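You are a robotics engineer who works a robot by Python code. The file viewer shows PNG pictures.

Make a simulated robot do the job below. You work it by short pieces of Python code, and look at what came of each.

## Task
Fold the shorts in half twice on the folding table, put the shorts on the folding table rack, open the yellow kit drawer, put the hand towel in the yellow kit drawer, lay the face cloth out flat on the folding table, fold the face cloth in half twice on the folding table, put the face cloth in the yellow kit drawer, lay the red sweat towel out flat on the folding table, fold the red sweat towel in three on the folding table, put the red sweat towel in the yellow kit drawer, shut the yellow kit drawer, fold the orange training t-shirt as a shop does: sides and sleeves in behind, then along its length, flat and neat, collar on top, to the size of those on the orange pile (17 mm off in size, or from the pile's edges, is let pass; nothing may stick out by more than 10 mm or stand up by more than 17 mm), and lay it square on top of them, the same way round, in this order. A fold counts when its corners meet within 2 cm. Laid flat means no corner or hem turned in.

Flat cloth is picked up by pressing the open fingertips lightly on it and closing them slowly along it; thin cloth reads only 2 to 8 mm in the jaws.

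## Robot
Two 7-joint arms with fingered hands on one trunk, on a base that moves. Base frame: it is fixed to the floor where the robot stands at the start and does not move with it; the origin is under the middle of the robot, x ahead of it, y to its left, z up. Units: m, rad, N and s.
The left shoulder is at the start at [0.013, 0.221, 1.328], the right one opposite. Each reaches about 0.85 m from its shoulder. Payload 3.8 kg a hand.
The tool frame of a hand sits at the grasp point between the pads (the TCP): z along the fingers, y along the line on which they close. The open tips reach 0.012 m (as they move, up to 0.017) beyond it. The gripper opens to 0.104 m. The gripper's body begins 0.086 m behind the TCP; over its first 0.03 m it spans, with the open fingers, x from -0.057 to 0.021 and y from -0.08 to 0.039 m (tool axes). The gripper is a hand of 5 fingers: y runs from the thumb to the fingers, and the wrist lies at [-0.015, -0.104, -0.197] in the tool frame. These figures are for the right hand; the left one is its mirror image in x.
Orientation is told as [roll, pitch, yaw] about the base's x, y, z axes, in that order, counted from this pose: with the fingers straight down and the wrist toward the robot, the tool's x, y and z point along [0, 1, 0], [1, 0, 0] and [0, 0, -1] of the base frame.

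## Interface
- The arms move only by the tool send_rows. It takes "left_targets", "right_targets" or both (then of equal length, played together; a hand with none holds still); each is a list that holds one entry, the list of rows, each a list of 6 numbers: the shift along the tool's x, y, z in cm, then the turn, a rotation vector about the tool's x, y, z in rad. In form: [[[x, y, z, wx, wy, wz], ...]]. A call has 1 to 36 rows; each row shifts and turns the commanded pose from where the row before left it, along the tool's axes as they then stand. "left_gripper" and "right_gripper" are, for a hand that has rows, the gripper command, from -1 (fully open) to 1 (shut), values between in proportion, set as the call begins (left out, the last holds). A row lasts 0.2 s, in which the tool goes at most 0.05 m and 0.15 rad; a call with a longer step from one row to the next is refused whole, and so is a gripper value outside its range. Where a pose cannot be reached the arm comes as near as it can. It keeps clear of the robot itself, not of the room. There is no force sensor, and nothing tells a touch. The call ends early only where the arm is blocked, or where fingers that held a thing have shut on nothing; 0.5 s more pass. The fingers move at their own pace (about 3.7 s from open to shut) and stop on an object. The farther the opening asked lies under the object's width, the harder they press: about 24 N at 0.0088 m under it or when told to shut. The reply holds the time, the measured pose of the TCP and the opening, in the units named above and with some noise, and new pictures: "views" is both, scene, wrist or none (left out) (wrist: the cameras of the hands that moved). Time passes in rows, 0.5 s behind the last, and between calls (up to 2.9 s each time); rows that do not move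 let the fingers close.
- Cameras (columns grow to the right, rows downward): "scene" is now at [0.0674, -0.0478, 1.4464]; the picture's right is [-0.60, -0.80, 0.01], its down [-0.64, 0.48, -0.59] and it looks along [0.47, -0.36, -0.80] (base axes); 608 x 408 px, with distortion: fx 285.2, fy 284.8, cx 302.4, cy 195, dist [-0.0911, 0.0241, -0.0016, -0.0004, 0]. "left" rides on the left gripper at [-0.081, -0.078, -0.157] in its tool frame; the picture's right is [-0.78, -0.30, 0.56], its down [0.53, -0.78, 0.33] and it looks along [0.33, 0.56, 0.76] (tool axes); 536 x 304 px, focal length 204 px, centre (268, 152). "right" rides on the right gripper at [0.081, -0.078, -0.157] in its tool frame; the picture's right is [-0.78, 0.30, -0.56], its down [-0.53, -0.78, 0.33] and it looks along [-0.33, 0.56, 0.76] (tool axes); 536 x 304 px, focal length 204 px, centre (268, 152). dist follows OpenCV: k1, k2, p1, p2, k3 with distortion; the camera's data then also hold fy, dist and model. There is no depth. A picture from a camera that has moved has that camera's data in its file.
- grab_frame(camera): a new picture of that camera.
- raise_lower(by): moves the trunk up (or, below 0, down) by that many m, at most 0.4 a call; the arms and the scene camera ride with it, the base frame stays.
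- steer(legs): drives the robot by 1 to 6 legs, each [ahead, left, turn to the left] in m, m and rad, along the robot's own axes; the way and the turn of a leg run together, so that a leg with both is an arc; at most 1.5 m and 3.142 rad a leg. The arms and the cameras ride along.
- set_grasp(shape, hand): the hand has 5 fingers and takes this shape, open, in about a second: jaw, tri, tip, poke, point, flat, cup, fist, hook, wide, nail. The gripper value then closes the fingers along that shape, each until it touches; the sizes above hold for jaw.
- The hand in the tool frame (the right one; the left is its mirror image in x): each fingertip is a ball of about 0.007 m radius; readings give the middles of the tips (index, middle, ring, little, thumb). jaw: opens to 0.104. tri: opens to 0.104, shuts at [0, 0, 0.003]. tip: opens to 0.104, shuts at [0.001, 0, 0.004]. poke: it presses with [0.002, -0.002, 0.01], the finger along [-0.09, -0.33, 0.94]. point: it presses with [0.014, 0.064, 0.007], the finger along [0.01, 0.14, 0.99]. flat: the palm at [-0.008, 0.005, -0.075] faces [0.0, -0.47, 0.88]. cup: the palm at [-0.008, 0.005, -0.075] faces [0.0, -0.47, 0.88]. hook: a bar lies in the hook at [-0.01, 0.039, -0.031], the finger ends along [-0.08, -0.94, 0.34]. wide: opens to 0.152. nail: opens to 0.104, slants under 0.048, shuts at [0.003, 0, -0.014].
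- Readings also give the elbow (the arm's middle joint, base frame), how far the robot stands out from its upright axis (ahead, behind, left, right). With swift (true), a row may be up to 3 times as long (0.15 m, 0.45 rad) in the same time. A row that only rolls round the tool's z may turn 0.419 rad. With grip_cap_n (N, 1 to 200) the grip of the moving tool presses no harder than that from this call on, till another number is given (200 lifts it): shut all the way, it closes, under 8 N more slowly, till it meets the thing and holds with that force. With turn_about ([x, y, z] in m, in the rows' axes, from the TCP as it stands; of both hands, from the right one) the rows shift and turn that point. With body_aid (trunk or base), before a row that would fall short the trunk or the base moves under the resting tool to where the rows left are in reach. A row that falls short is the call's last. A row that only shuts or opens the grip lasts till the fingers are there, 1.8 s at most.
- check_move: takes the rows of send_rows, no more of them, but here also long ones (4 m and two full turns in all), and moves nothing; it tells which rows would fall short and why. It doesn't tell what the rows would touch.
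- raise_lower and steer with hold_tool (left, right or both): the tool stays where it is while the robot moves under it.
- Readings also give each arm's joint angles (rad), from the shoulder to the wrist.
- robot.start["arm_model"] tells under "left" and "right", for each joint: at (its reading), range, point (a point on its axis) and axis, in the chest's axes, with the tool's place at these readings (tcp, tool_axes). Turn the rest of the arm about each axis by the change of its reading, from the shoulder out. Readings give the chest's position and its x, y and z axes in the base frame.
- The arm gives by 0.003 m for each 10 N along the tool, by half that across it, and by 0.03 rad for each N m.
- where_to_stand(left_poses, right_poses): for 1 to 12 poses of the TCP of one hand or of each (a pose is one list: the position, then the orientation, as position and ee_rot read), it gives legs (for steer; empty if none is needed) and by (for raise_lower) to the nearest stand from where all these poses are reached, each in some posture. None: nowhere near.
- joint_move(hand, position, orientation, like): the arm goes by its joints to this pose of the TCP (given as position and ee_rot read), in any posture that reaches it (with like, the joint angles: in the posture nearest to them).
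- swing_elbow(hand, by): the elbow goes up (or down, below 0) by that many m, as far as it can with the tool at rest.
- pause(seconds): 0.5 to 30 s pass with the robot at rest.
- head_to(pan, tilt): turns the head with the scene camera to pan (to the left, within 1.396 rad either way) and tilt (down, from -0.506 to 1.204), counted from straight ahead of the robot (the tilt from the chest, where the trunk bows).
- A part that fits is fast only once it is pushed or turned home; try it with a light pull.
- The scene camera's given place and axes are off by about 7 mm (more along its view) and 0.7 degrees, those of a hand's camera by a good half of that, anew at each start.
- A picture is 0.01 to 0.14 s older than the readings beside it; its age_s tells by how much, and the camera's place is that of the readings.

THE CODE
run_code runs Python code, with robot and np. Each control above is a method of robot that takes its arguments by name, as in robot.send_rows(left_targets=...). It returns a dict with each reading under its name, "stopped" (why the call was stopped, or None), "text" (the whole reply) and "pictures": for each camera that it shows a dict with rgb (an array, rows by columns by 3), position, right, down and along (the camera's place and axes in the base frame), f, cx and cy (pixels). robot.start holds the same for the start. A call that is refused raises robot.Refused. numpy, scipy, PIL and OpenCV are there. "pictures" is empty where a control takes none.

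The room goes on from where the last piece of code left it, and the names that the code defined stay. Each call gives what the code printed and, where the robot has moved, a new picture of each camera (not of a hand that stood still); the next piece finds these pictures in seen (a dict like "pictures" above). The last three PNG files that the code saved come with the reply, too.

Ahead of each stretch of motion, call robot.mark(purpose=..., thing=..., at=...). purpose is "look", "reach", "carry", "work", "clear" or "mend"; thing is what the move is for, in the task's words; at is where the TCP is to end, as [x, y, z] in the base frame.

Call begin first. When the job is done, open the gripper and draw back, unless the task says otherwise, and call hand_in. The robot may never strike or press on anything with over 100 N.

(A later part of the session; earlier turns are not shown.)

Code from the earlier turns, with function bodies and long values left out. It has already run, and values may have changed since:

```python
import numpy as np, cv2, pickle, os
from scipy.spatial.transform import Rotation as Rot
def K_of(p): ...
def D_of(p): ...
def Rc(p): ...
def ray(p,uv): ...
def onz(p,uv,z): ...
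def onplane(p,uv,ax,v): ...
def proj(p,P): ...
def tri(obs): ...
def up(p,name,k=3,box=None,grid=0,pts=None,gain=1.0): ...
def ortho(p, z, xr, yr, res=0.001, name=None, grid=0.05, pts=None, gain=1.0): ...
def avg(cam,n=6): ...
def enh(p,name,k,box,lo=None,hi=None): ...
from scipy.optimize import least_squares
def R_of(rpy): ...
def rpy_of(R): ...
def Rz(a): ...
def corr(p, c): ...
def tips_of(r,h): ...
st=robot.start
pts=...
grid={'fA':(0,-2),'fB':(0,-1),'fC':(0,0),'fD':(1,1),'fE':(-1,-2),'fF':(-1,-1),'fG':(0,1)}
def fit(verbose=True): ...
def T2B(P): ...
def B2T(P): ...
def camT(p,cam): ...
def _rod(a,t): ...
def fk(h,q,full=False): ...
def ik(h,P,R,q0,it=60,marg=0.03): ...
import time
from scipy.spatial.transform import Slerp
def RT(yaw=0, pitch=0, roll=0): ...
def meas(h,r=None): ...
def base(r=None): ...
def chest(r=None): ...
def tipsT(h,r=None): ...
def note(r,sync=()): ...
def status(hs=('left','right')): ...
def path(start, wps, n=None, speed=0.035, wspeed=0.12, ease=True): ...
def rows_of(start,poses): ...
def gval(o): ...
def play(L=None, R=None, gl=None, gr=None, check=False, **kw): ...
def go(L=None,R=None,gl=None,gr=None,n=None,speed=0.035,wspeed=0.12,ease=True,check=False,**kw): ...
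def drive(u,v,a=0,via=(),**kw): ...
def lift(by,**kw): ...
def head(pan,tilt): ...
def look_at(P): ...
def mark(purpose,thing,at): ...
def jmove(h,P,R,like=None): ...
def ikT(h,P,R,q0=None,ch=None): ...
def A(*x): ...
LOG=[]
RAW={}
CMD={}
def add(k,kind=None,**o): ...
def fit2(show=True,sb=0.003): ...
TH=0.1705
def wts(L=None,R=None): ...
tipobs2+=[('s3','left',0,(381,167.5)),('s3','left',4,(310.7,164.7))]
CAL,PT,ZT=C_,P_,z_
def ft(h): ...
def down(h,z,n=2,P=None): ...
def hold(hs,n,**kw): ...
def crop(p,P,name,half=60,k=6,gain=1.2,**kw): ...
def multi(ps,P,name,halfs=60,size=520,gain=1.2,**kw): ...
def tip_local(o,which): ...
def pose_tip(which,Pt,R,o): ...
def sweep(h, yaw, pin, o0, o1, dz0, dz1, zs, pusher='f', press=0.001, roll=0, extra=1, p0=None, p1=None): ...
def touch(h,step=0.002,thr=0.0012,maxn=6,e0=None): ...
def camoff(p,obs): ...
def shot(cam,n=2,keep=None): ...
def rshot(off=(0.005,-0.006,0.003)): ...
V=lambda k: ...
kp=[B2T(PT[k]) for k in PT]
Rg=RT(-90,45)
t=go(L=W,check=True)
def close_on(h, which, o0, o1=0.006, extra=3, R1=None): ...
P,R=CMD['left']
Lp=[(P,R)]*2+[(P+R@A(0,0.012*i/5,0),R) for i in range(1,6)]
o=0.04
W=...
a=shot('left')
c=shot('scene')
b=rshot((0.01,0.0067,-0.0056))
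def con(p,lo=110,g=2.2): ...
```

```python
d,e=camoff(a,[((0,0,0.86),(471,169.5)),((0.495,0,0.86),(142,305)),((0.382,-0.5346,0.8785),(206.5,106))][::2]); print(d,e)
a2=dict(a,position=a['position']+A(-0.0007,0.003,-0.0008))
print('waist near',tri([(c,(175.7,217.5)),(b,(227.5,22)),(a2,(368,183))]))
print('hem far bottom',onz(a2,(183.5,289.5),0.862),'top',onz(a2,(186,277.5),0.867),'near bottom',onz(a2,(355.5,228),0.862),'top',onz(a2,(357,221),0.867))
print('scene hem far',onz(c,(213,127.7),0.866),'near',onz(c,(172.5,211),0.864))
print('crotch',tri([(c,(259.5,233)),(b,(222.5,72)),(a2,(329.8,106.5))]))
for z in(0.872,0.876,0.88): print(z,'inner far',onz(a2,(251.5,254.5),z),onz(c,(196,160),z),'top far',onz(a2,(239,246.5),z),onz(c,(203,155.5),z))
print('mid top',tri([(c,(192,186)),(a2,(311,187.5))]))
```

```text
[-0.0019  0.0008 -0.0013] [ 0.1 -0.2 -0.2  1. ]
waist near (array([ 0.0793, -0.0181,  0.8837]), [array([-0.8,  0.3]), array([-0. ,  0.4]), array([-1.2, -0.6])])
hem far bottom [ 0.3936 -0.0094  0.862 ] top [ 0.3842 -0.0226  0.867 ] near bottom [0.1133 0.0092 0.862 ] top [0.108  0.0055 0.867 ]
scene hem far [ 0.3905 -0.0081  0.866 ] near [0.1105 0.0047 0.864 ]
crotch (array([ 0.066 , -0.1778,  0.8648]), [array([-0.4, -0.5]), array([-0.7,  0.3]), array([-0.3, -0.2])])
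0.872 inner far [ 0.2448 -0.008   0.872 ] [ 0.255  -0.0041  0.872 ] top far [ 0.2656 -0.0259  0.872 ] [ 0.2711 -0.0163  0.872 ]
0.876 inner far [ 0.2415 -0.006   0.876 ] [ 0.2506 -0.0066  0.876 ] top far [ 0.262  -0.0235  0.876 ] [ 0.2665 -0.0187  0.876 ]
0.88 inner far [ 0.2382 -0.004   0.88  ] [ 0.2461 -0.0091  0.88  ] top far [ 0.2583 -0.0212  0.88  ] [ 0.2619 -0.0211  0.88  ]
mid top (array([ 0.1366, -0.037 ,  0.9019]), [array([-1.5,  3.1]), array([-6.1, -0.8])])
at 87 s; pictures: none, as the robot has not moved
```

```python
o=0.041; Rg=RT(-90,45)
W=[pose_tip('t',(0.14,0.02,0.905),RT(-90,36),o),pose_tip('t',(0.135,-0.005,0.8805),Rg,o),pose_tip('t',(0.135,-0.046,0.8795),Rg,o)]
go(L=W,speed=0.018); print(tipsT('left'))
a=shot('left'); c=shot('scene'); b=rshot((0.01,0.0067,-0.0056))
multi([a,b,c],A(0.15,-0.05,0.885),'a.png',[90,50,55],size=520)
```

```text
[[ 0.1304 -0.0845  0.9168]
 [ 0.1475 -0.085   0.9166]
 [ 0.1637 -0.0829  0.9198]
 [ 0.1793 -0.0751  0.9297]
 [ 0.1363 -0.0443  0.8775]]
at 89 s; pictures: scene, left, a.png
```

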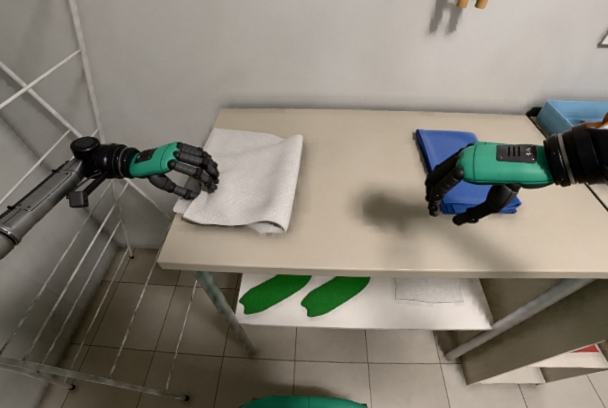

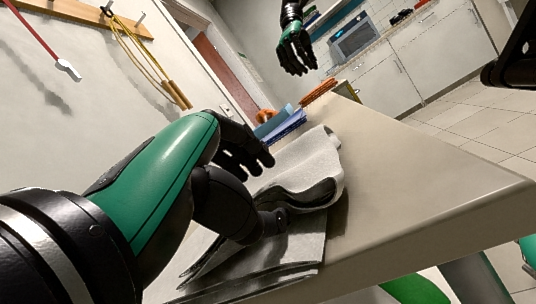

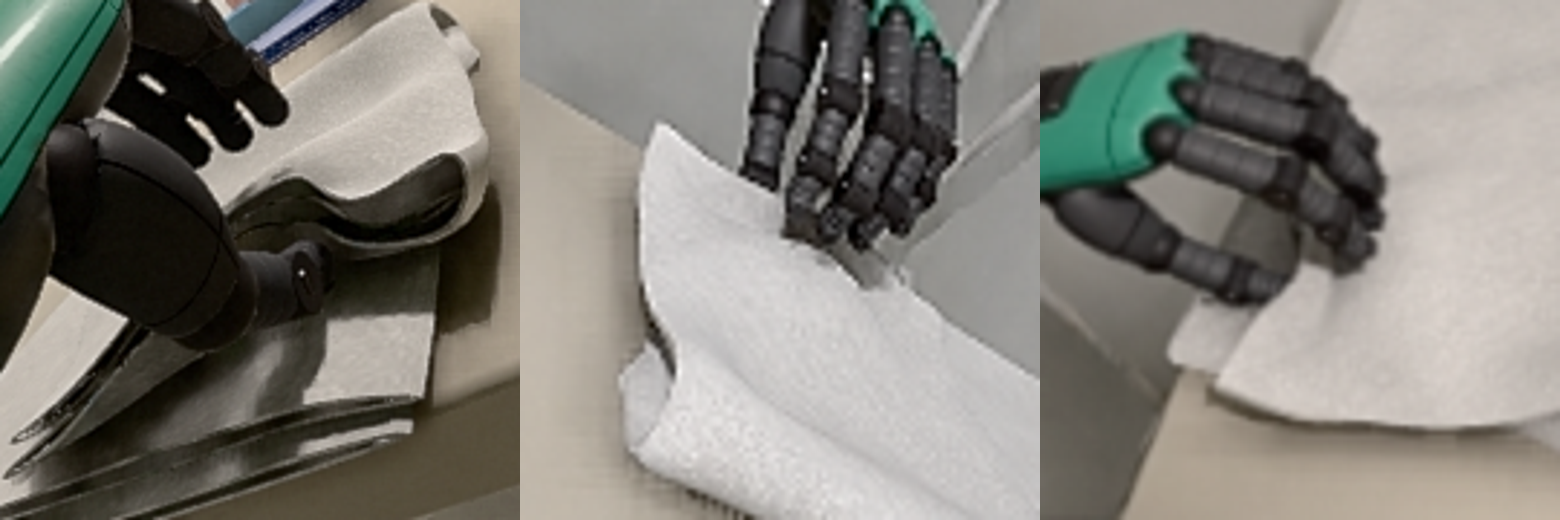

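```python
play(L=close_on('left','t',0.041,extra=2),gl=1.0,grip_cap_n=10); ft('left')
P,R=CMD['left']; print(P)
go(L=[(P+A(0,-0.002,0.03),RT(-90,40)),(P+A(0,0.018,0.06),RT(-90,40)),(P+A(0,0.037,0.035),RT(-90,46)),(P+A(0,0.041,0.008),RT(-90,50))],speed=0.015); status(['left']); ft('left')
a=shot('left'); c=shot('scene'); b=rshot((0.01,0.0067,-0.0056))
multi([a,b,c],A(0.15,-0.04,0.885),'a.png',[110,50,65],size=520)
ortho(con(c,90,1.8),0.876,(0.03,0.42),(-0.30,0.06),res=0.0005,name='b.png',grid=0.02)
```

```text
left open 0.0 tips [[-0.0056, 0.0045, 0.0047], [0.0111, 0.0056, 0.0056], [0.0274, 0.0027, -0.0001], [0.0433, 0.0019, -0.0124], [-0.0005, -0.0143, 0.0037]] lowest [0.8816 0.8816 0.8835 0.8916 0.869 ]
[ 0.135 -0.052  0.889]
t 94.2 base [-0.3669 -0.2765 -0.0085] chest [-0.362  -0.2769  1.1757] trunk [-0.248, 0.209] out [0.56, 0.35, 0.53, 0.58]
  left [ 0.1353 -0.0097  0.896 ] err [ 0.3418  1.3535 -1.0459] mm [ 0.007  0.005 -0.001] open 0.0 q [0.813, 0.798, -0.621, 0.878, 2.471, -1.698, -1.761] elb [-0.1618  0.1398  1.0209]
left open 0.0 tips [[-0.0072, 0.0058, 0.006], [0.0118, 0.0052, 0.0051], [0.028, 0.0024, 0.0011], [0.0433, 0.0019, -0.0124], [0.0003, -0.0114, 0.0044]] lowest [0.8896 0.8896 0.89   0.8983 0.8775]
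at 94 s; pictures: scene, left, a.png, b.png
```

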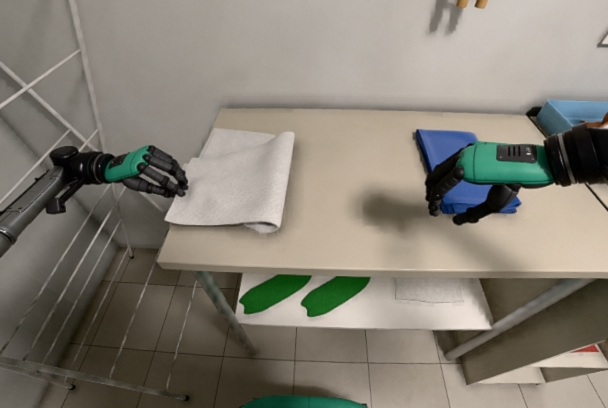

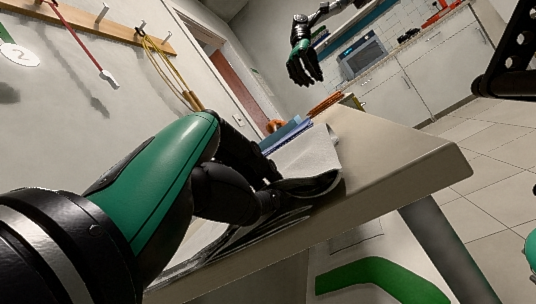

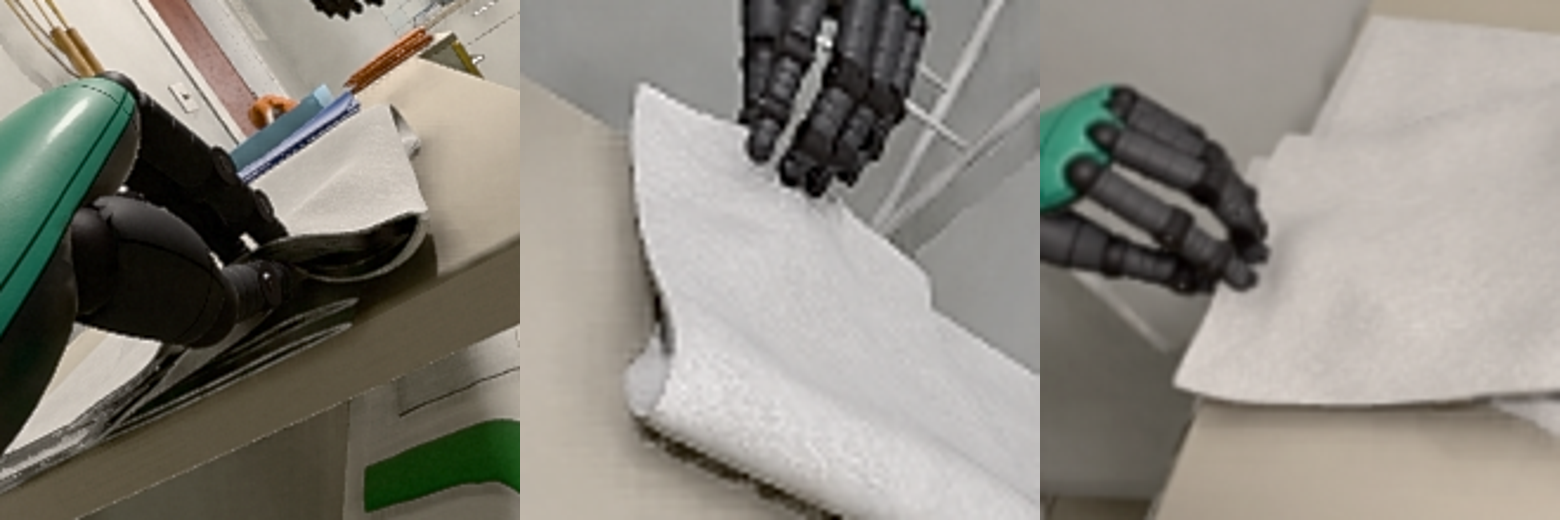

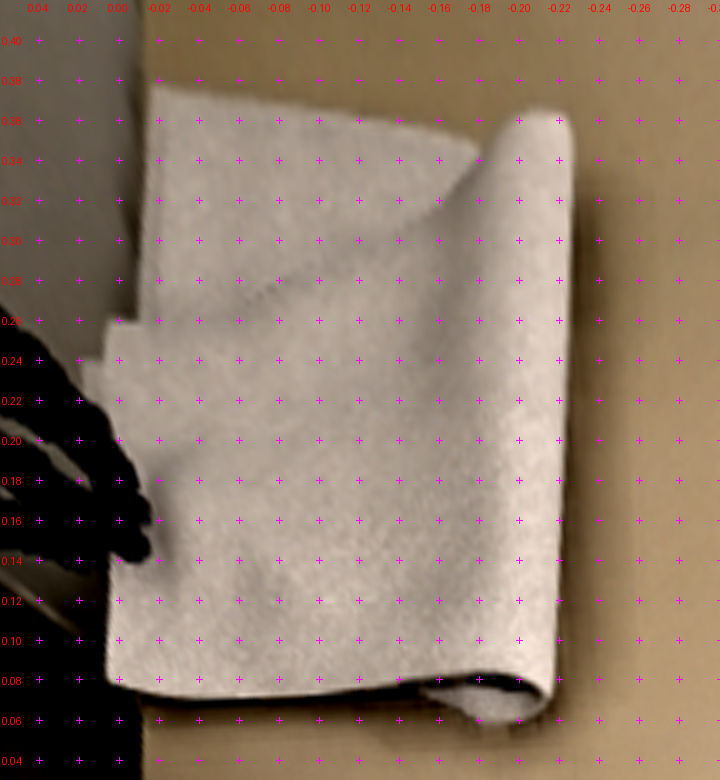

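```python
mark('clear','shorts',[0.15,0.0,0.96])
P,R=CMD['left']; P=P+A(0,-0.003,0)
Lp=[(P,R)]+[(P+R@A(0,0.010*i/4,0),R) for i in range(1,5)]+[(P+R@A(0,0.010,0),R)]
play(L=Lp,gl=gval(0.03)); ft('left')
o=0.03
W=[pose_tip('t',(0.135,0.032,0.886),RT(-90,42),o),pose_tip('t',(0.135,0.036,0.91),RT(-90,28),o),pose_tip('t',(0.14,0.0,0.95),RT(-90,8),o)]
go(L=W,speed=0.018); status(['left'])
a=shot('left'); c=shot('scene'); b=rshot((0.01,0.0067,-0.0056))
up(a,'a.png',5,box=(160,80,420,304),grid=10,gain=1.3); up(con(c),'b.png',8,box=(160,120,305,240),grid=10); up(con(b,110,2),'c.png',7,box=(215,10,335,130),grid=10)
```

```text
left open 0.0308 tips [[-0.0061, 0.0219, 0.004], [0.0107, 0.0214, 0.0033], [0.0274, 0.0225, -0.0003], [0.0424, 0.0252, -0.0123], [0.0002, -0.0231, 0.0028]] lowest [0.9105 0.9105 0.9136 0.9234 0.877 ]
t 97.7 base [-0.3669 -0.2765 -0.0085] chest [-0.3616 -0.2771  1.1755] trunk [-0.248, 0.209] out [0.57, 0.35, 0.53, 0.58]
  left [ 0.1416 -0.0213  0.954 ] err [ 1.5597  1.1478 -1.6767] mm [0.006 0.002 0.001] open 0.0308 q [1.098, 1.005, -0.836, 1.436, 1.979, -1.489, -1.239] elb [-0.1624  0.1774  1.091 ]
at 98 s; pictures: scene, left, a.png, b.png, c.png
```

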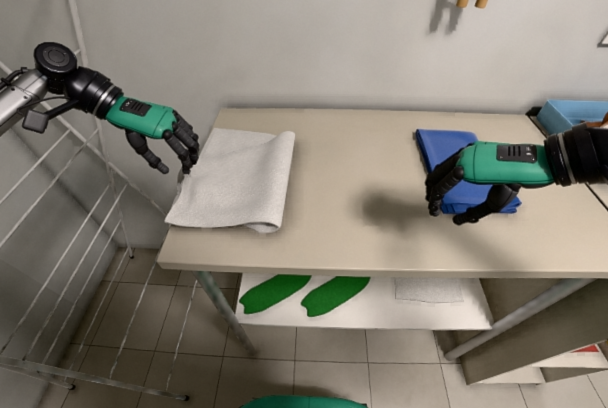

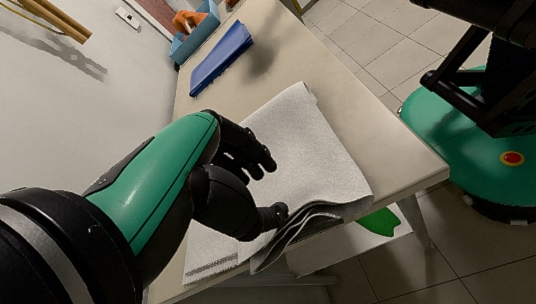

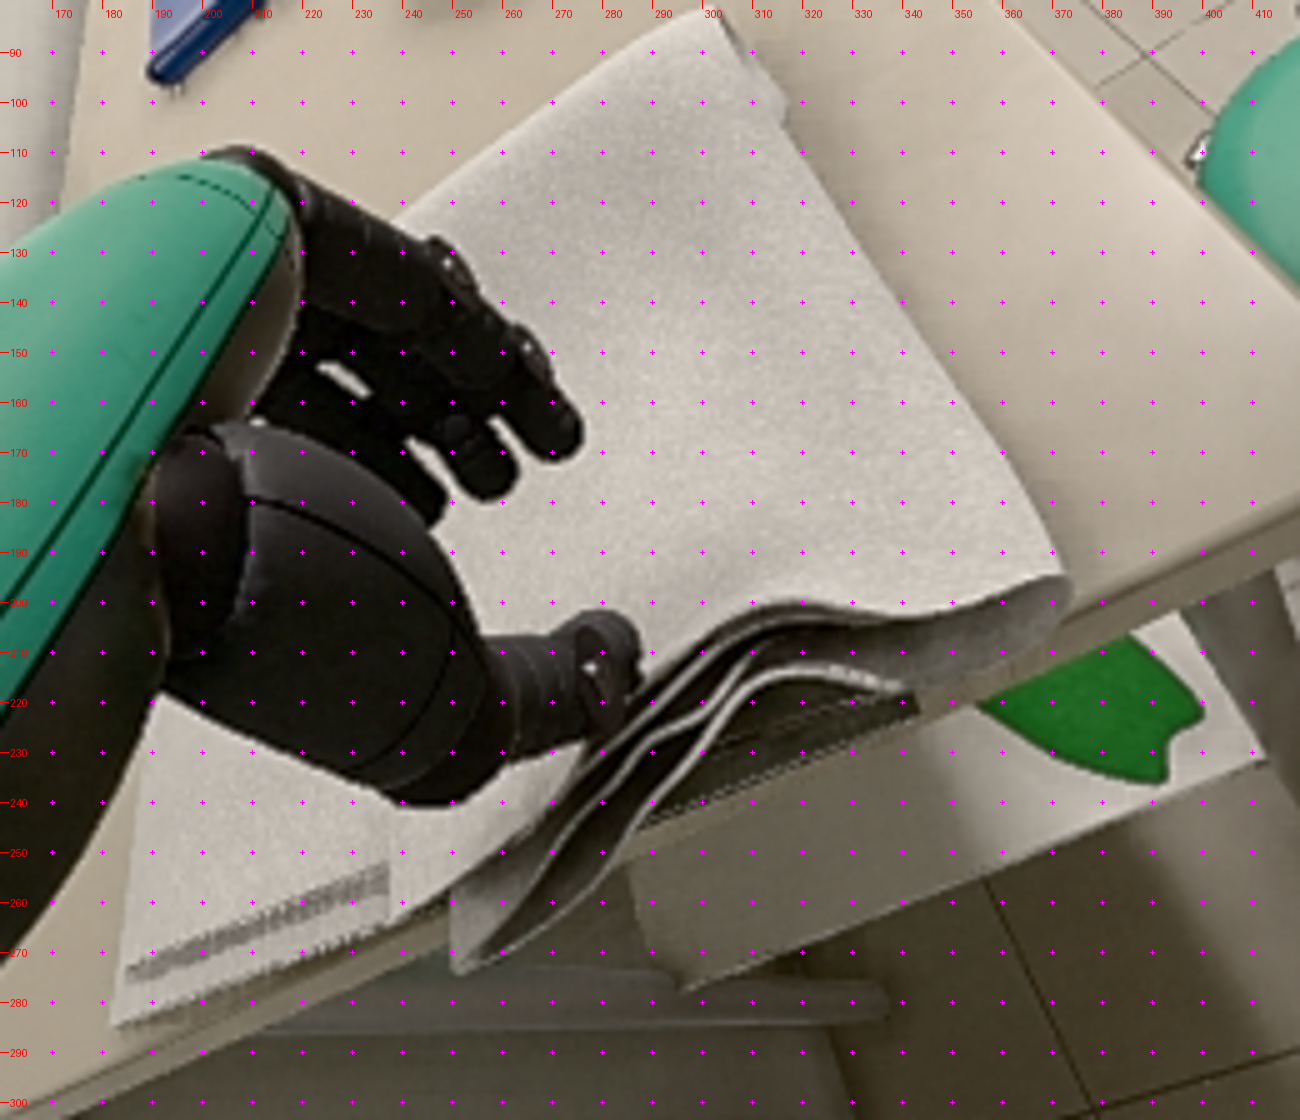

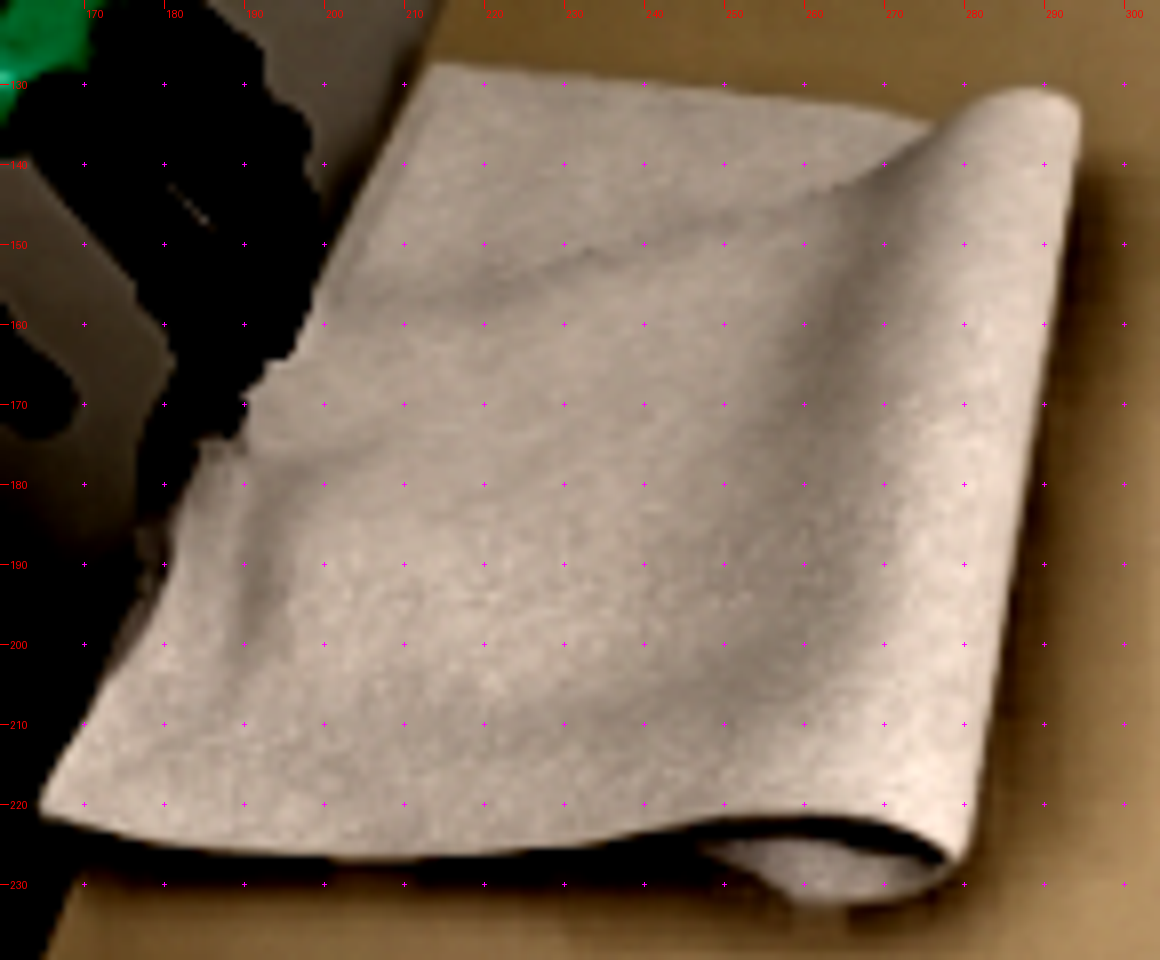

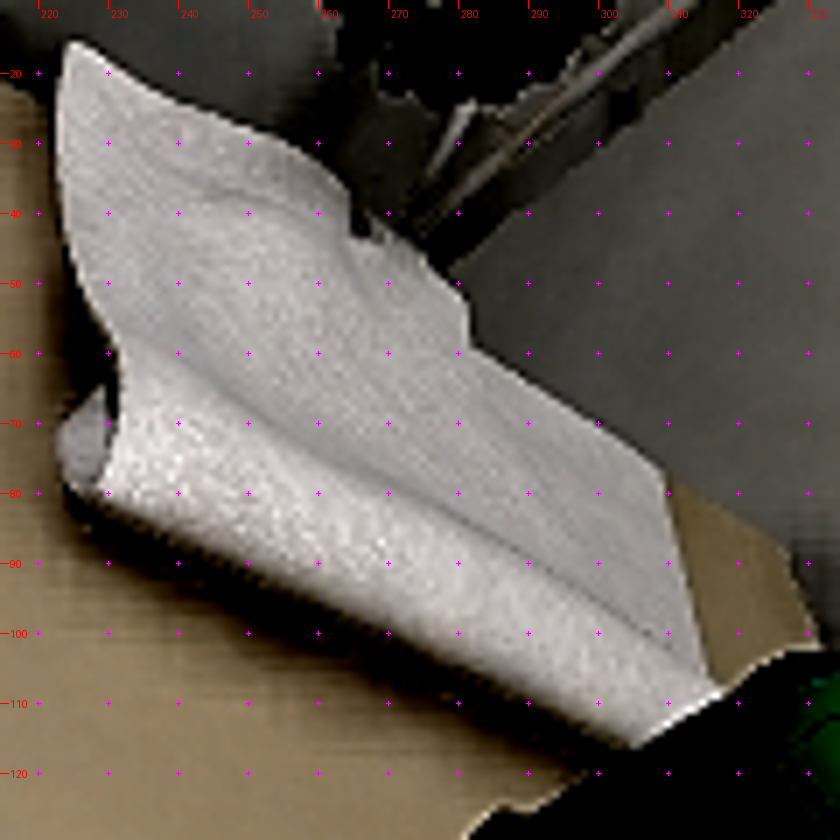

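```python
d,e=camoff(a,[((0,0,0.86),(449,166.5)),((0.382,-0.5346,0.8785),(189,93))]); print(d,e)
a2=dict(a,position=a['position']+A(-0.001,0.002,-0.001))
print('waist near',tri([(c,(164.5,221)),(b,(223.7,16.5)),(a2,(373.5,198))]))
print('hem far bottom',onz(a2,(181.5,284.5),0.862),'top',onz(a2,(184,272.5),0.867),'near bottom',onz(a2,(343.5,221),0.862))
print('inner far',tri([(a2,(250.5,274.5)),(b,(281,52.5))]))
for z in(0.872,0.876,0.88): print(z,'inner far',onz(a2,(250.5,274.5),z),'top far',onz(a2,(237.5,263.5),z),onz(b,(281,52.5),z),onz(c,(198.5,158),z))
```

```text
[-0.0019  0.0015 -0.0029] [ 0.2 -0.6 -0.5  2. ]
waist near (array([0.0726, 0.0026, 0.8805]), [array([-0.9,  0.2]), array([0. , 0.5]), array([-1. , -0.8])])
hem far bottom [ 0.3936 -0.0097  0.862 ] top [ 0.3817 -0.0234  0.867 ] near bottom [0.1126 0.0057 0.862 ]
inner far (array([0.255 , 0.0169, 0.871 ]), [array([-6.8,  0.2]), array([-2.9,  0.1])])
0.872 inner far [0.2433 0.0202 0.872 ] top far [0.2623 0.0016 0.872 ] [0.268  0.0258 0.872 ] [ 0.2614 -0.0086  0.872 ]
0.876 inner far [0.24   0.0212 0.876 ] top far [0.2587 0.003  0.876 ] [0.2622 0.0166 0.876 ] [ 0.2569 -0.0111  0.876 ]
0.88 inner far [0.2368 0.0223 0.88  ] top far [0.2551 0.0043 0.88  ] [0.2565 0.0074 0.88  ] [ 0.2524 -0.0136  0.88  ]
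at 98 s; pictures: none, as the robot has not moved
```

```python
up(V('R3'),'a.png',3,grid=20,pts=kp,gain=1.2)
for i,l in enumerate(LOG):
    if abs(l['clock']-49.9)<0.06: print(i,l['right_position'],l['right_joint angles'])
print(RAW['R3'][2]['right_joint angles'])
```

```text
23 [0.5188, 0.0477, 0.8779] [1.271, -0.099, -1.527, 1.424, 0.351, -1.276, 1.276]
[0.361, 1.077, 0.531, 2.049, 1.199, -1.848, 0.204]
at 98 s; pictures: a.png
```

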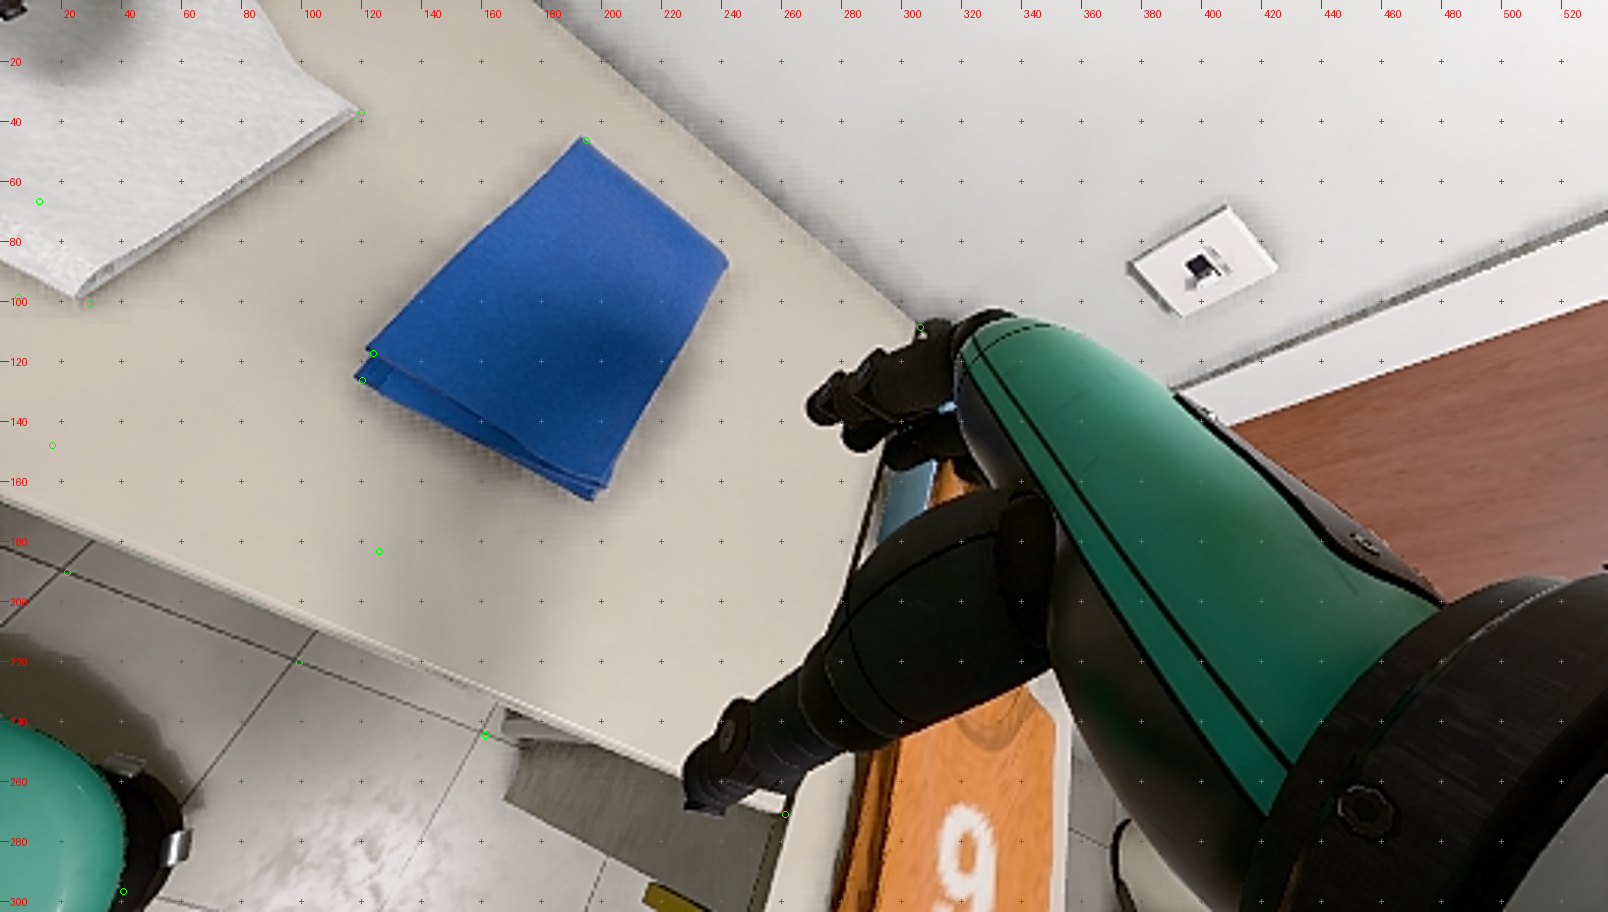

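```python
def fakeview(h,rd):
    p0=RAW['R0' if h=='right' else 'L0'][1]; R0_=R_of(st[h+'_ee_rot']); R1=R_of(rd[h+'_ee_rot']); M=R1@R0_.T
    q=dict(p0); q['position']=np.array(rd[h+'_position'])+M@(p0['position']-np.array(st[h+'_position']))
    for k in('right','down','along'): q[k]=M@p0[k]
    return (h,q,rd)
RAW['R5']=fakeview('right',LOG[23])
add('tFL',R5=(40,272),R4=(189.8,7.8),L4=(493.5,197)); add('tBL',R5=(311.7,76.7),R4=(327,88.5))
add('bNL',R3=(117.3,125),R4=(272.8,264.3),L4=(286,52.7)); add('bTL',R3=(121.2,115.4),R4=(287.3,261)); add('bFL',R3=(193.2,44.3),L4=(220.2,99.8))
add('wnear',R3=(25,99.5)); add('fC',R3=(21.2,190),R4=(126.3,209.2)); add('fB',R3=(98.3,219.7),R4=(112.5,287)); add('fG',R4=(135.7,151.3)); add('fA',L4=(397,84.8)); add('tBR',L4=(212.7,76))
VK=['s0','s1','s2','s3','R0','R2','R3','R4','R5','L0','L2','L3','L4']
DQ={'left':np.zeros(7),'right':np.zeros(7)}
def armD(h,rd,dq):
    # world correction (M,t) of the tool: X_true = M X + t
    q=np.array(rd[h+'_joint angles']); c=np.array(rd['chest position']); C=np.array(rd['chest axes']).T
    P0,Ra=fk(h,q); P1,Rb=fk(h,q+dq); M=C@Rb@Ra.T@np.linalg.inv(C); p=np.array(rd[h+'_position'])
    return M,p+C@(P1-P0)-M@p
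def applyD(p,M,t):
    q=dict(p); q['position']=M@p['position']+t
    for k in('right','down','along'): q[k]=M@p[k]
    return q
TOUCH=[]  # (hand, reading, tip index, height above the table, sigma)
def findlog(t): return min(LOG,key=lambda l:abs(l['clock']-t))
for i,l in enumerate(LOG[:26]):
    if 30<l['clock']<33 or 16<l['clock']<18 or 50<l['clock']<51: print(i,l['clock'],l['left_position'][2],l['right_position'][2])
def fit3(show=True):
    names=[k for k in pts if pts[k][0]!='floor']
    x0=list(CAL['scene'])+list(CAL['right'])+list(CAL['left'])+[ZT,0.4444,-0.1308,0.1697,0.3008]+list(DQ['right'])+list(DQ['left'])
    iV=len(x0); x0+=[0]*(3*len(VK)); iX=len(x0)
    for k in names:
        kind,o=pts[k]
        if k in PT: x0+=list(PT[k])
        else: x0+=list(tri([(corr(RAW[v][1],CAL[RAW[v][0]]),uv) for v,uv in o.items()])[0])
    def unpack(x):
        C={'scene':x[0:6],'right':x[6:12],'left':x[12:18]}
        P={k:x[iX+3*i:iX+3+3*i] for i,k in enumerate(names)}
        for k,g in grid.items(): P[k]=np.r_[x[19:21],0]+Rz(x[21])@np.array([g[0],g[1],0])*x[22]
        return C,P,{'right':x[23:30],'left':x[30:37]}
    cache={}
    def view(v,c,dq,d):
        key=(v,c.tobytes(),None if dq is None else dq.tobytes(),d.tobytes())
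        if key not in cache:
            cam,p,rd=RAW[v]; q=corr(p,c)
            if cam!='scene': q=applyD(q,*armD(cam,rd,dq))
            q['position']=q['position']+d; cache[key]=q
        return cache[key]
    def res(x,show=False):
        C,P,Dq=unpack(x); r=[]; Vv={}
        for i,v in enumerate(VK):
            cam=RAW[v][0]; Vv[v]=view(v,C[cam],Dq.get(cam),x[iV+3*i:iV+3*i+3])
            ks=[k for k in pts if v in pts[k][1]]
            e=proj(Vv[v],np.array([P[k] for k in ks]))-np.array([pts[k][1][v] for k in ks]); r+=list(e.ravel()/0.5)
            if show:
                for k,ee in zip(ks,e):
                    if np.abs(ee).max()>1: print(k,v,np.round(ee,1),end='; ')
        for k,(kind,o) in pts.items():
            if kind=='table': r.append((P[k][2]-x[18])/0.0005)
            if kind=='cloth': r.append((P[k][2]-x[18]-0.008)/0.003)
        for v,h,i,uv in tipobs2:
            M,t=armD(h,RAW[v][2],Dq[h]); r+=list((proj(Vv[v],M@tips_of(RAW[v][2],h)[i]+t)-uv)/1.5)
        for h,rd,i,hz,sg in TOUCH:
            M,t=armD(h,rd,Dq[h]); e=(M@tips_of(rd,h)[i]+t)[2]-0.007-x[18]-hz; r.append(e/sg)
            if show: print('touch',h,round(e*1000,1),end='; ')
        a,b,c,d=P['tFL'],P['tBL'],P['tBR'],P['tFR']
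        r+=list((a+c-b-d)[:2]/0.002); r.append(np.dot(b-a,d-a)/0.002)
        r+=list(x[0:3]/0.015)+list(x[3:6]/0.007)+list(x[6:9]/0.007)+list(x[9:12]/0.004)+list(x[12:15]/0.007)+list(x[15:18]/0.004)+list(x[23:37]/0.005)+list(x[iV:iX]/0.001)
        return np.array(r)
    s=least_squares(res,np.array(x0,float),loss='soft_l1',f_scale=2,x_scale=0.01,max_nfev=25)
    res(s.x,True); C,P,Dq=unpack(s.x); cov=np.linalg.inv(s.jac.T@s.jac)
    print('\ncost',s.cost,C,'zt',s.x[18],'+-',cov[18,18]**.5,'grid',s.x[19:23],'\ndq',Dq)
    if show: print({k:np.round(B2T(P[k]),4).tolist() for k in names})
    return C,P,s.x[18],Dq
```

```text
7 16.6 0.8794 1.111
8 17.1 0.8771 1.1116
14 30.5 0.878 1.1116
15 31.1 0.876 1.1116
16 31.5 0.8757 1.1117
24 50.4 1.0089 0.8764
at 98 s; pictures: none, as the robot has not moved
```

```python
TOUCH=[('left',LOG[15],0,0.0,0.001),('left',LOG[8],0,0.005,0.0015),('right',LOG[24],4,0.005,0.0015)]
t0=time.time(); C_,P_,z_,D_=fit3(); print(time.time()-t0)
for h,i in(('left',15),('left',-1),('right',24),('right',-1),('right',0)):
    M,t=armD(h,LOG[i],D_[h]); p=np.array(LOG[i][h+'_position']); print(h,i,Rz(TH).T@(M@p+t-p)*1000)
```

```text
wnear s0 [ 1.2 -0.6]; fE R0 [-1.3 -0.1]; tBL R4 [-1.2 -0.4]; fA L4 [-24.6  51.3]; touch left 0.8; touch left -0.4; touch right -0.2; 
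cost 358.41932789438886 {'scene': array([-0.0226,  0.006 ,  0.0113,  0.001 , -0.0037, -0.0045]), 'right': array([-0.0046,  0.0037,  0.0007,  0.0037,  0.0027,  0.0085]), 'left': array([-0.0035,  0.0006,  0.0012, -0.0004,  0.0016, -0.001 ])} zt 0.8594941429129466 +- 0.0011224444927122662 grid [ 0.4447 -0.1309  0.1703  0.3013] 
dq {'right': array([ 0.0081,  0.0026, -0.0042, -0.0004, -0.0014,  0.0017,  0.0005]), 'left': array([-0.0011,  0.0008,  0.0008, -0.004 , -0.0041,  0.0027, -0.0009])}
{'tFL': [0.0007, 0.0012, 0.8593], 'tBL': [0.4988, 0.0006, 0.8593], 'tBR': [0.5009, -0.897, 0.8597], 'tFR': [0.002, -0.8958, 0.8594], 'wfar': [0.2813, -0.4274, 0.8711], 'wnear': [0.0897, -0.4261, 0.8664], 'crotch': [0.0906, -0.1377, 0.8634], 'bNL': [0.1241, -0.5331, 0.8642], 'fc': [0.1333, -0.5514, 0.4], 'sockn': [0.0941, -0.2623, 0.4025], 'foot': [0.4701, 0.1971, -0.0224], 'bFL': [0.3831, -0.5337, 0.8799], 'bTL': [0.1345, -0.5321, 0.8827], 'hemN': [0.1207, 0.0291, 0.8324]}
7.149679660797119
left 15 [ 1.7808  1.6448 -1.4681]
left -1 [ 1.3147  2.0604 -1.0375]
right 24 [ 3.1348 -1.4979  1.7895]
right -1 [ 1.3969 -1.2152  1.4511]
right 0 [ 2.1361 -0.0569  2.6625]
at 98 s; pictures: none, as the robot has not moved
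```

```python
pts['fA'][1].pop('L4'); CAL,PT,ZT,DQ=C_,P_,z_,D_
CAL,PT,ZT,DQ=fit3(False)
def fullcam(cam,p,rd):
    q=corr(p,CAL[cam])
    if cam!='scene': q=applyD(q,*armD(cam,rd,DQ[cam]))
    q['position']=B2T(q['position'])
    for k in ('right','down','along'): q[k]=Rz(TH).T@q[k]
    return q
def shot(cam,n=2,keep=None):
    ps=[robot.grab_frame(camera=cam)['pictures'][cam] for i in range(n)]
    a=[q['rgb'].astype(float) for q in ps]; p=dict(ps[-1])
    if n>1 and (np.abs(a[0]-a[-1]).max(2)>40).sum()<30: p['rgb']=np.clip(np.mean(a,0)+.5,0,255).astype(np.uint8)
    if keep: RAW[keep]=(cam,p,dict(LOG[-1]))
    return fullcam(cam,p,LOG[-1])
V=lambda k: fullcam(*RAW[k])
def off(h):
    rd=LOG[-1]; M,t=armD(h,rd,DQ[h]); p=np.array(rd[h+'_position']); return Rz(TH).T@(M@p+t-p)
def tipsTrue(h): return tipsT(h)+off(h)
a=shot('left'); c=shot('scene')
print('hem far bottom',onz(a,(181.5,284.5),0.861),'top',onz(a,(184,272.5),0.866),'inner far',onz(a,(250.5,274.5),0.872),'top far',onz(a,(237.5,263.5),0.877))
RA=RT(55,12); RL=RT(-15,18)
WR=[(A(0.08,-0.28,0.945),RA),pose_tip('t',(0.125,-0.135,0.915),RA,0.02),pose_tip('t',(0.125,-0.135,0.883),RA,0.02)]
WL=[(A(0.27,-0.03,0.945),RT(-45,14)),pose_tip('t',(0.352,-0.05,0.90),RL,0.03),pose_tip('t',(0.352,-0.05,0.877),RL,0.03)]
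t=go(L=WL,R=WR,check=True)
if 'every row' in t:
    mark('mend','shorts',[0.352,-0.05,0.88])
    go(L=WL,R=WR,speed=0.028); status(); print(tipsTrue('left')[4],tipsTrue('right')[4])
```

```text
wnear s0 [ 1.2 -0.7]; fE R0 [-1.3 -0.1]; tBL R4 [-1.2 -0.4]; touch left 0.6; touch left -0.3; touch right 0.1; 
cost 59.200397090248245 {'scene': array([-0.0221,  0.0055,  0.0113,  0.0014, -0.0023, -0.0041]), 'right': array([-0.0038,  0.0045,  0.0008,  0.0029,  0.0035,  0.0086]), 'left': array([-0.0031, -0.0013, -0.0023, -0.0007,  0.0024, -0.0011])} zt 0.8592832838305032 +- 0.0011150099711364177 grid [ 0.4445 -0.1307  0.171   0.3012] 
dq {'right': array([ 0.008 ,  0.0018, -0.0043, -0.0003, -0.0015,  0.0014,  0.0002]), 'left': array([-0.0011,  0.0008, -0.002 , -0.0012, -0.0036,  0.0005,  0.0007])}
hem far bottom [ 0.3958 -0.0082  0.861 ] top [ 0.3838 -0.022   0.866 ] inner far [0.2442 0.0218 0.872 ] top far [0.2587 0.0049 0.877 ]
check: every row is in reach
left fingertips at the last pose, as now bent (base frame): [[0.792, 0.082, 0.887], [0.793, 0.099, 0.887], [0.795, 0.115, 0.892], [0.794, 0.131, 0.904], [0.749, 0.092, 0.875]]
right fingertips at the last pose, as now bent (base frame): [[0.548, 0.003, 0.888], [0.563, -0.004, 0.888], [0.578, -0.011, 0.891], [0.592, -0.019, 0.904], [0.539, -0.031, 0.882]]
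t 101.8 base [-0.3669 -0.2765 -0.0085] chest [-0.3623 -0.277   1.1763] trunk [-0.248, 0.209] out [0.79, 0.35, 0.45, 0.36]
  left [ 0.3735 -0.0544  0.8843] err [ 1.1179  1.046  -2.185 ] mm [-0.002  0.002 -0.002] open 0.0308 q [1.18, 0.628, -1.066, 1.08, 0.986, -0.588, 0.176] elb [-0.0928  0.0923  1.063 ]
  right [ 0.1339 -0.1204  0.8879] err [-0.8736  0.5803 -1.2878] mm [0.002 0.005 0.002] open 0.0208 q [1.337, 0.283, -1.496, 1.59, 0.88, -0.756, 0.489] elb [-0.053  -0.5537  1.076 ]
[ 0.3529 -0.0473  0.8728] [ 0.1264 -0.1358  0.8828]
at 102 s; pictures: scene, right, left
```

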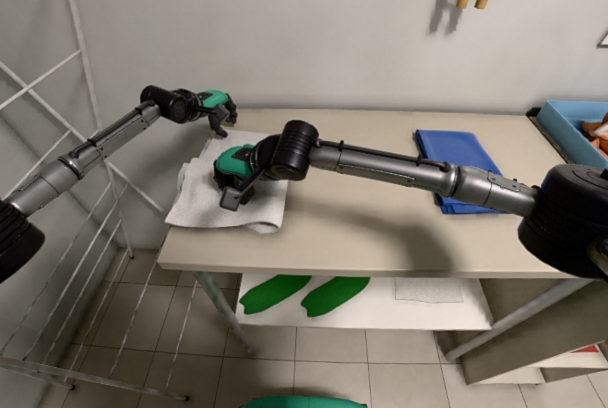

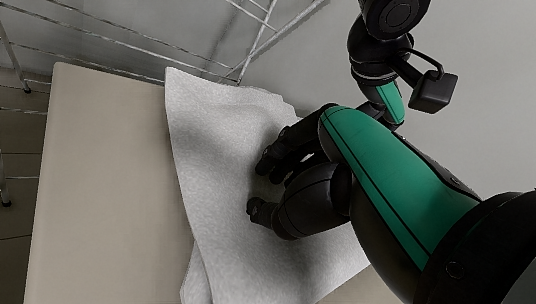

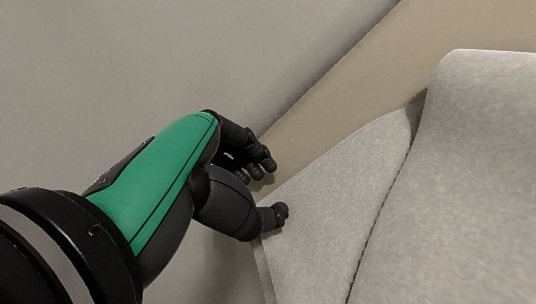

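```python
def err(h): return np.round((meas(h)[0]-CMD[h][0])*1000,1)
def sh(h,d,R=None): return [(CMD[h][0]+np.array(d,float),CMD[h][1] if R is None else R)]
go(L=sh('left',(0,0,-0.003)),R=sh('right',(0,0,-0.008)),n=2,ease=False)
for h in('left','right'): print(h,err(h),tipsTrue(h)[4]-A(0,0,0.007))
a=shot('left'); ortho(a,0.864,(0.28,0.42),(-0.14,0.02),res=0.00025,name='a.png',grid=0.02,gain=1.5)
```

```text
left [0.2 0.6 0.2] [ 0.3528 -0.0482  0.8643]
right [-0.9  0.2  1.8] [ 0.1264 -0.1362  0.8708]
at 103 s; pictures: scene, right, a.png
```

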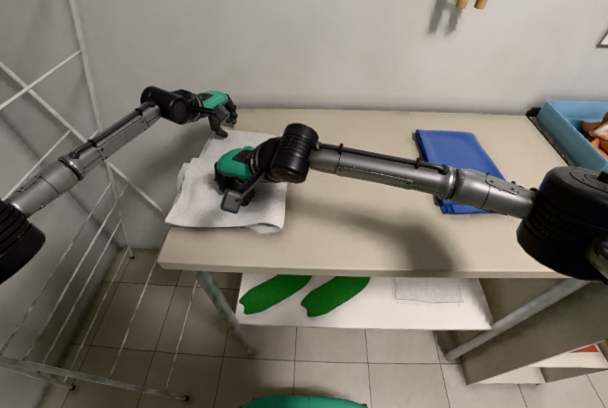

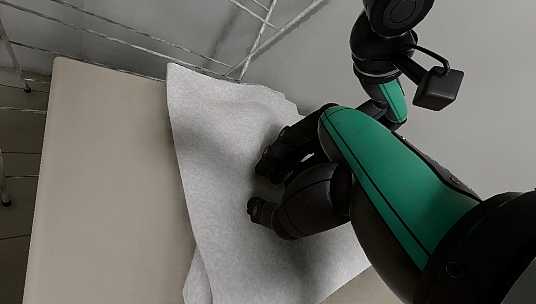

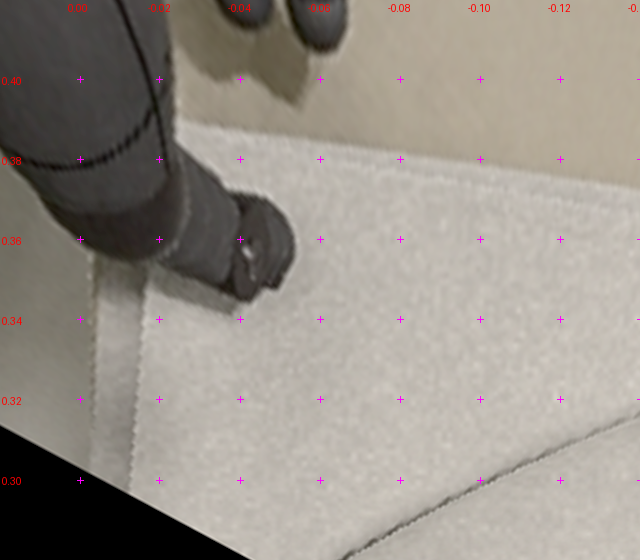

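```python
go(L=[(CMD['left'][0]+A(0,0.001,0.0008),CMD['left'][1]),(CMD['left'][0]+A(0.007,0.013,0.0008),CMD['left'][1])],n=5)
for h in('left','right'): print(h,err(h),tipsTrue(h)[4]-A(0,0,0.007))
a=shot('left'); ortho(a,0.864,(0.22,0.42),(-0.14,0.04),res=0.00025,name='a.png',grid=0.02,gain=1.5)
```

```text
left [-0.6 -0.5 -0.5] [ 0.3568 -0.0359  0.8651]
right [-0.8  0.1  2.1] [ 0.1276 -0.1352  0.8711]
at 105 s; pictures: scene, left, a.png
```

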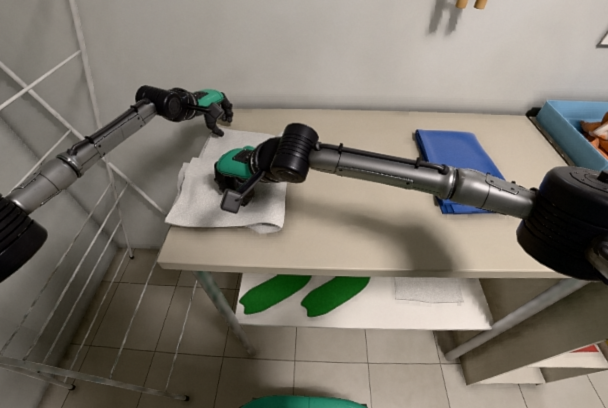

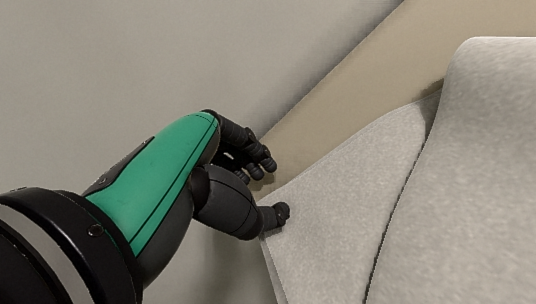

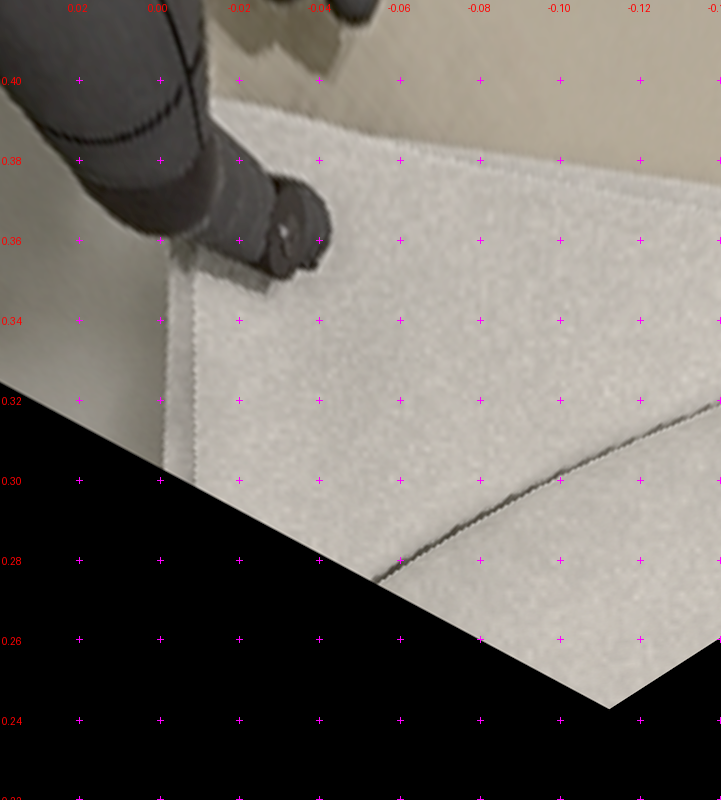

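```python
W=[(CMD['left'][0]+A(0,0,0.018),RL),pose_tip('t',(0.31,0.03,0.905),RL,0.03),pose_tip('t',(0.245,0.05,0.90),RL,0.03)]
go(L=W,speed=0.022); status(['left'])
a=shot('left'); c=shot('scene'); ortho(a,0.873,(0.18,0.42),(-0.1,0.06),res=0.00025,name='a.png',grid=0.02,gain=1.3); up(a,'b.png',5,box=(240,130,400,300),grid=10,gain=1.3)
up(con(c),'c.png',8,box=(160,120,260,240),grid=10)
```

```text
t 107.1 base [-0.3669 -0.2765 -0.0085] chest [-0.3625 -0.2775  1.1763] trunk [-0.248, 0.209] out [0.68, 0.35, 0.55, 0.36]
  left [0.2657 0.045  0.9079] err [ 0.326   0.4774 -1.585 ] mm [ 0.003  0.004 -0.001] open 0.0286 q [0.993, 1.141, -0.995, 1.593, 1.11, -0.565, 0.232] elb [-0.1974  0.1976  1.0921]
at 107 s; pictures: scene, left, a.png, b.png, c.png
```

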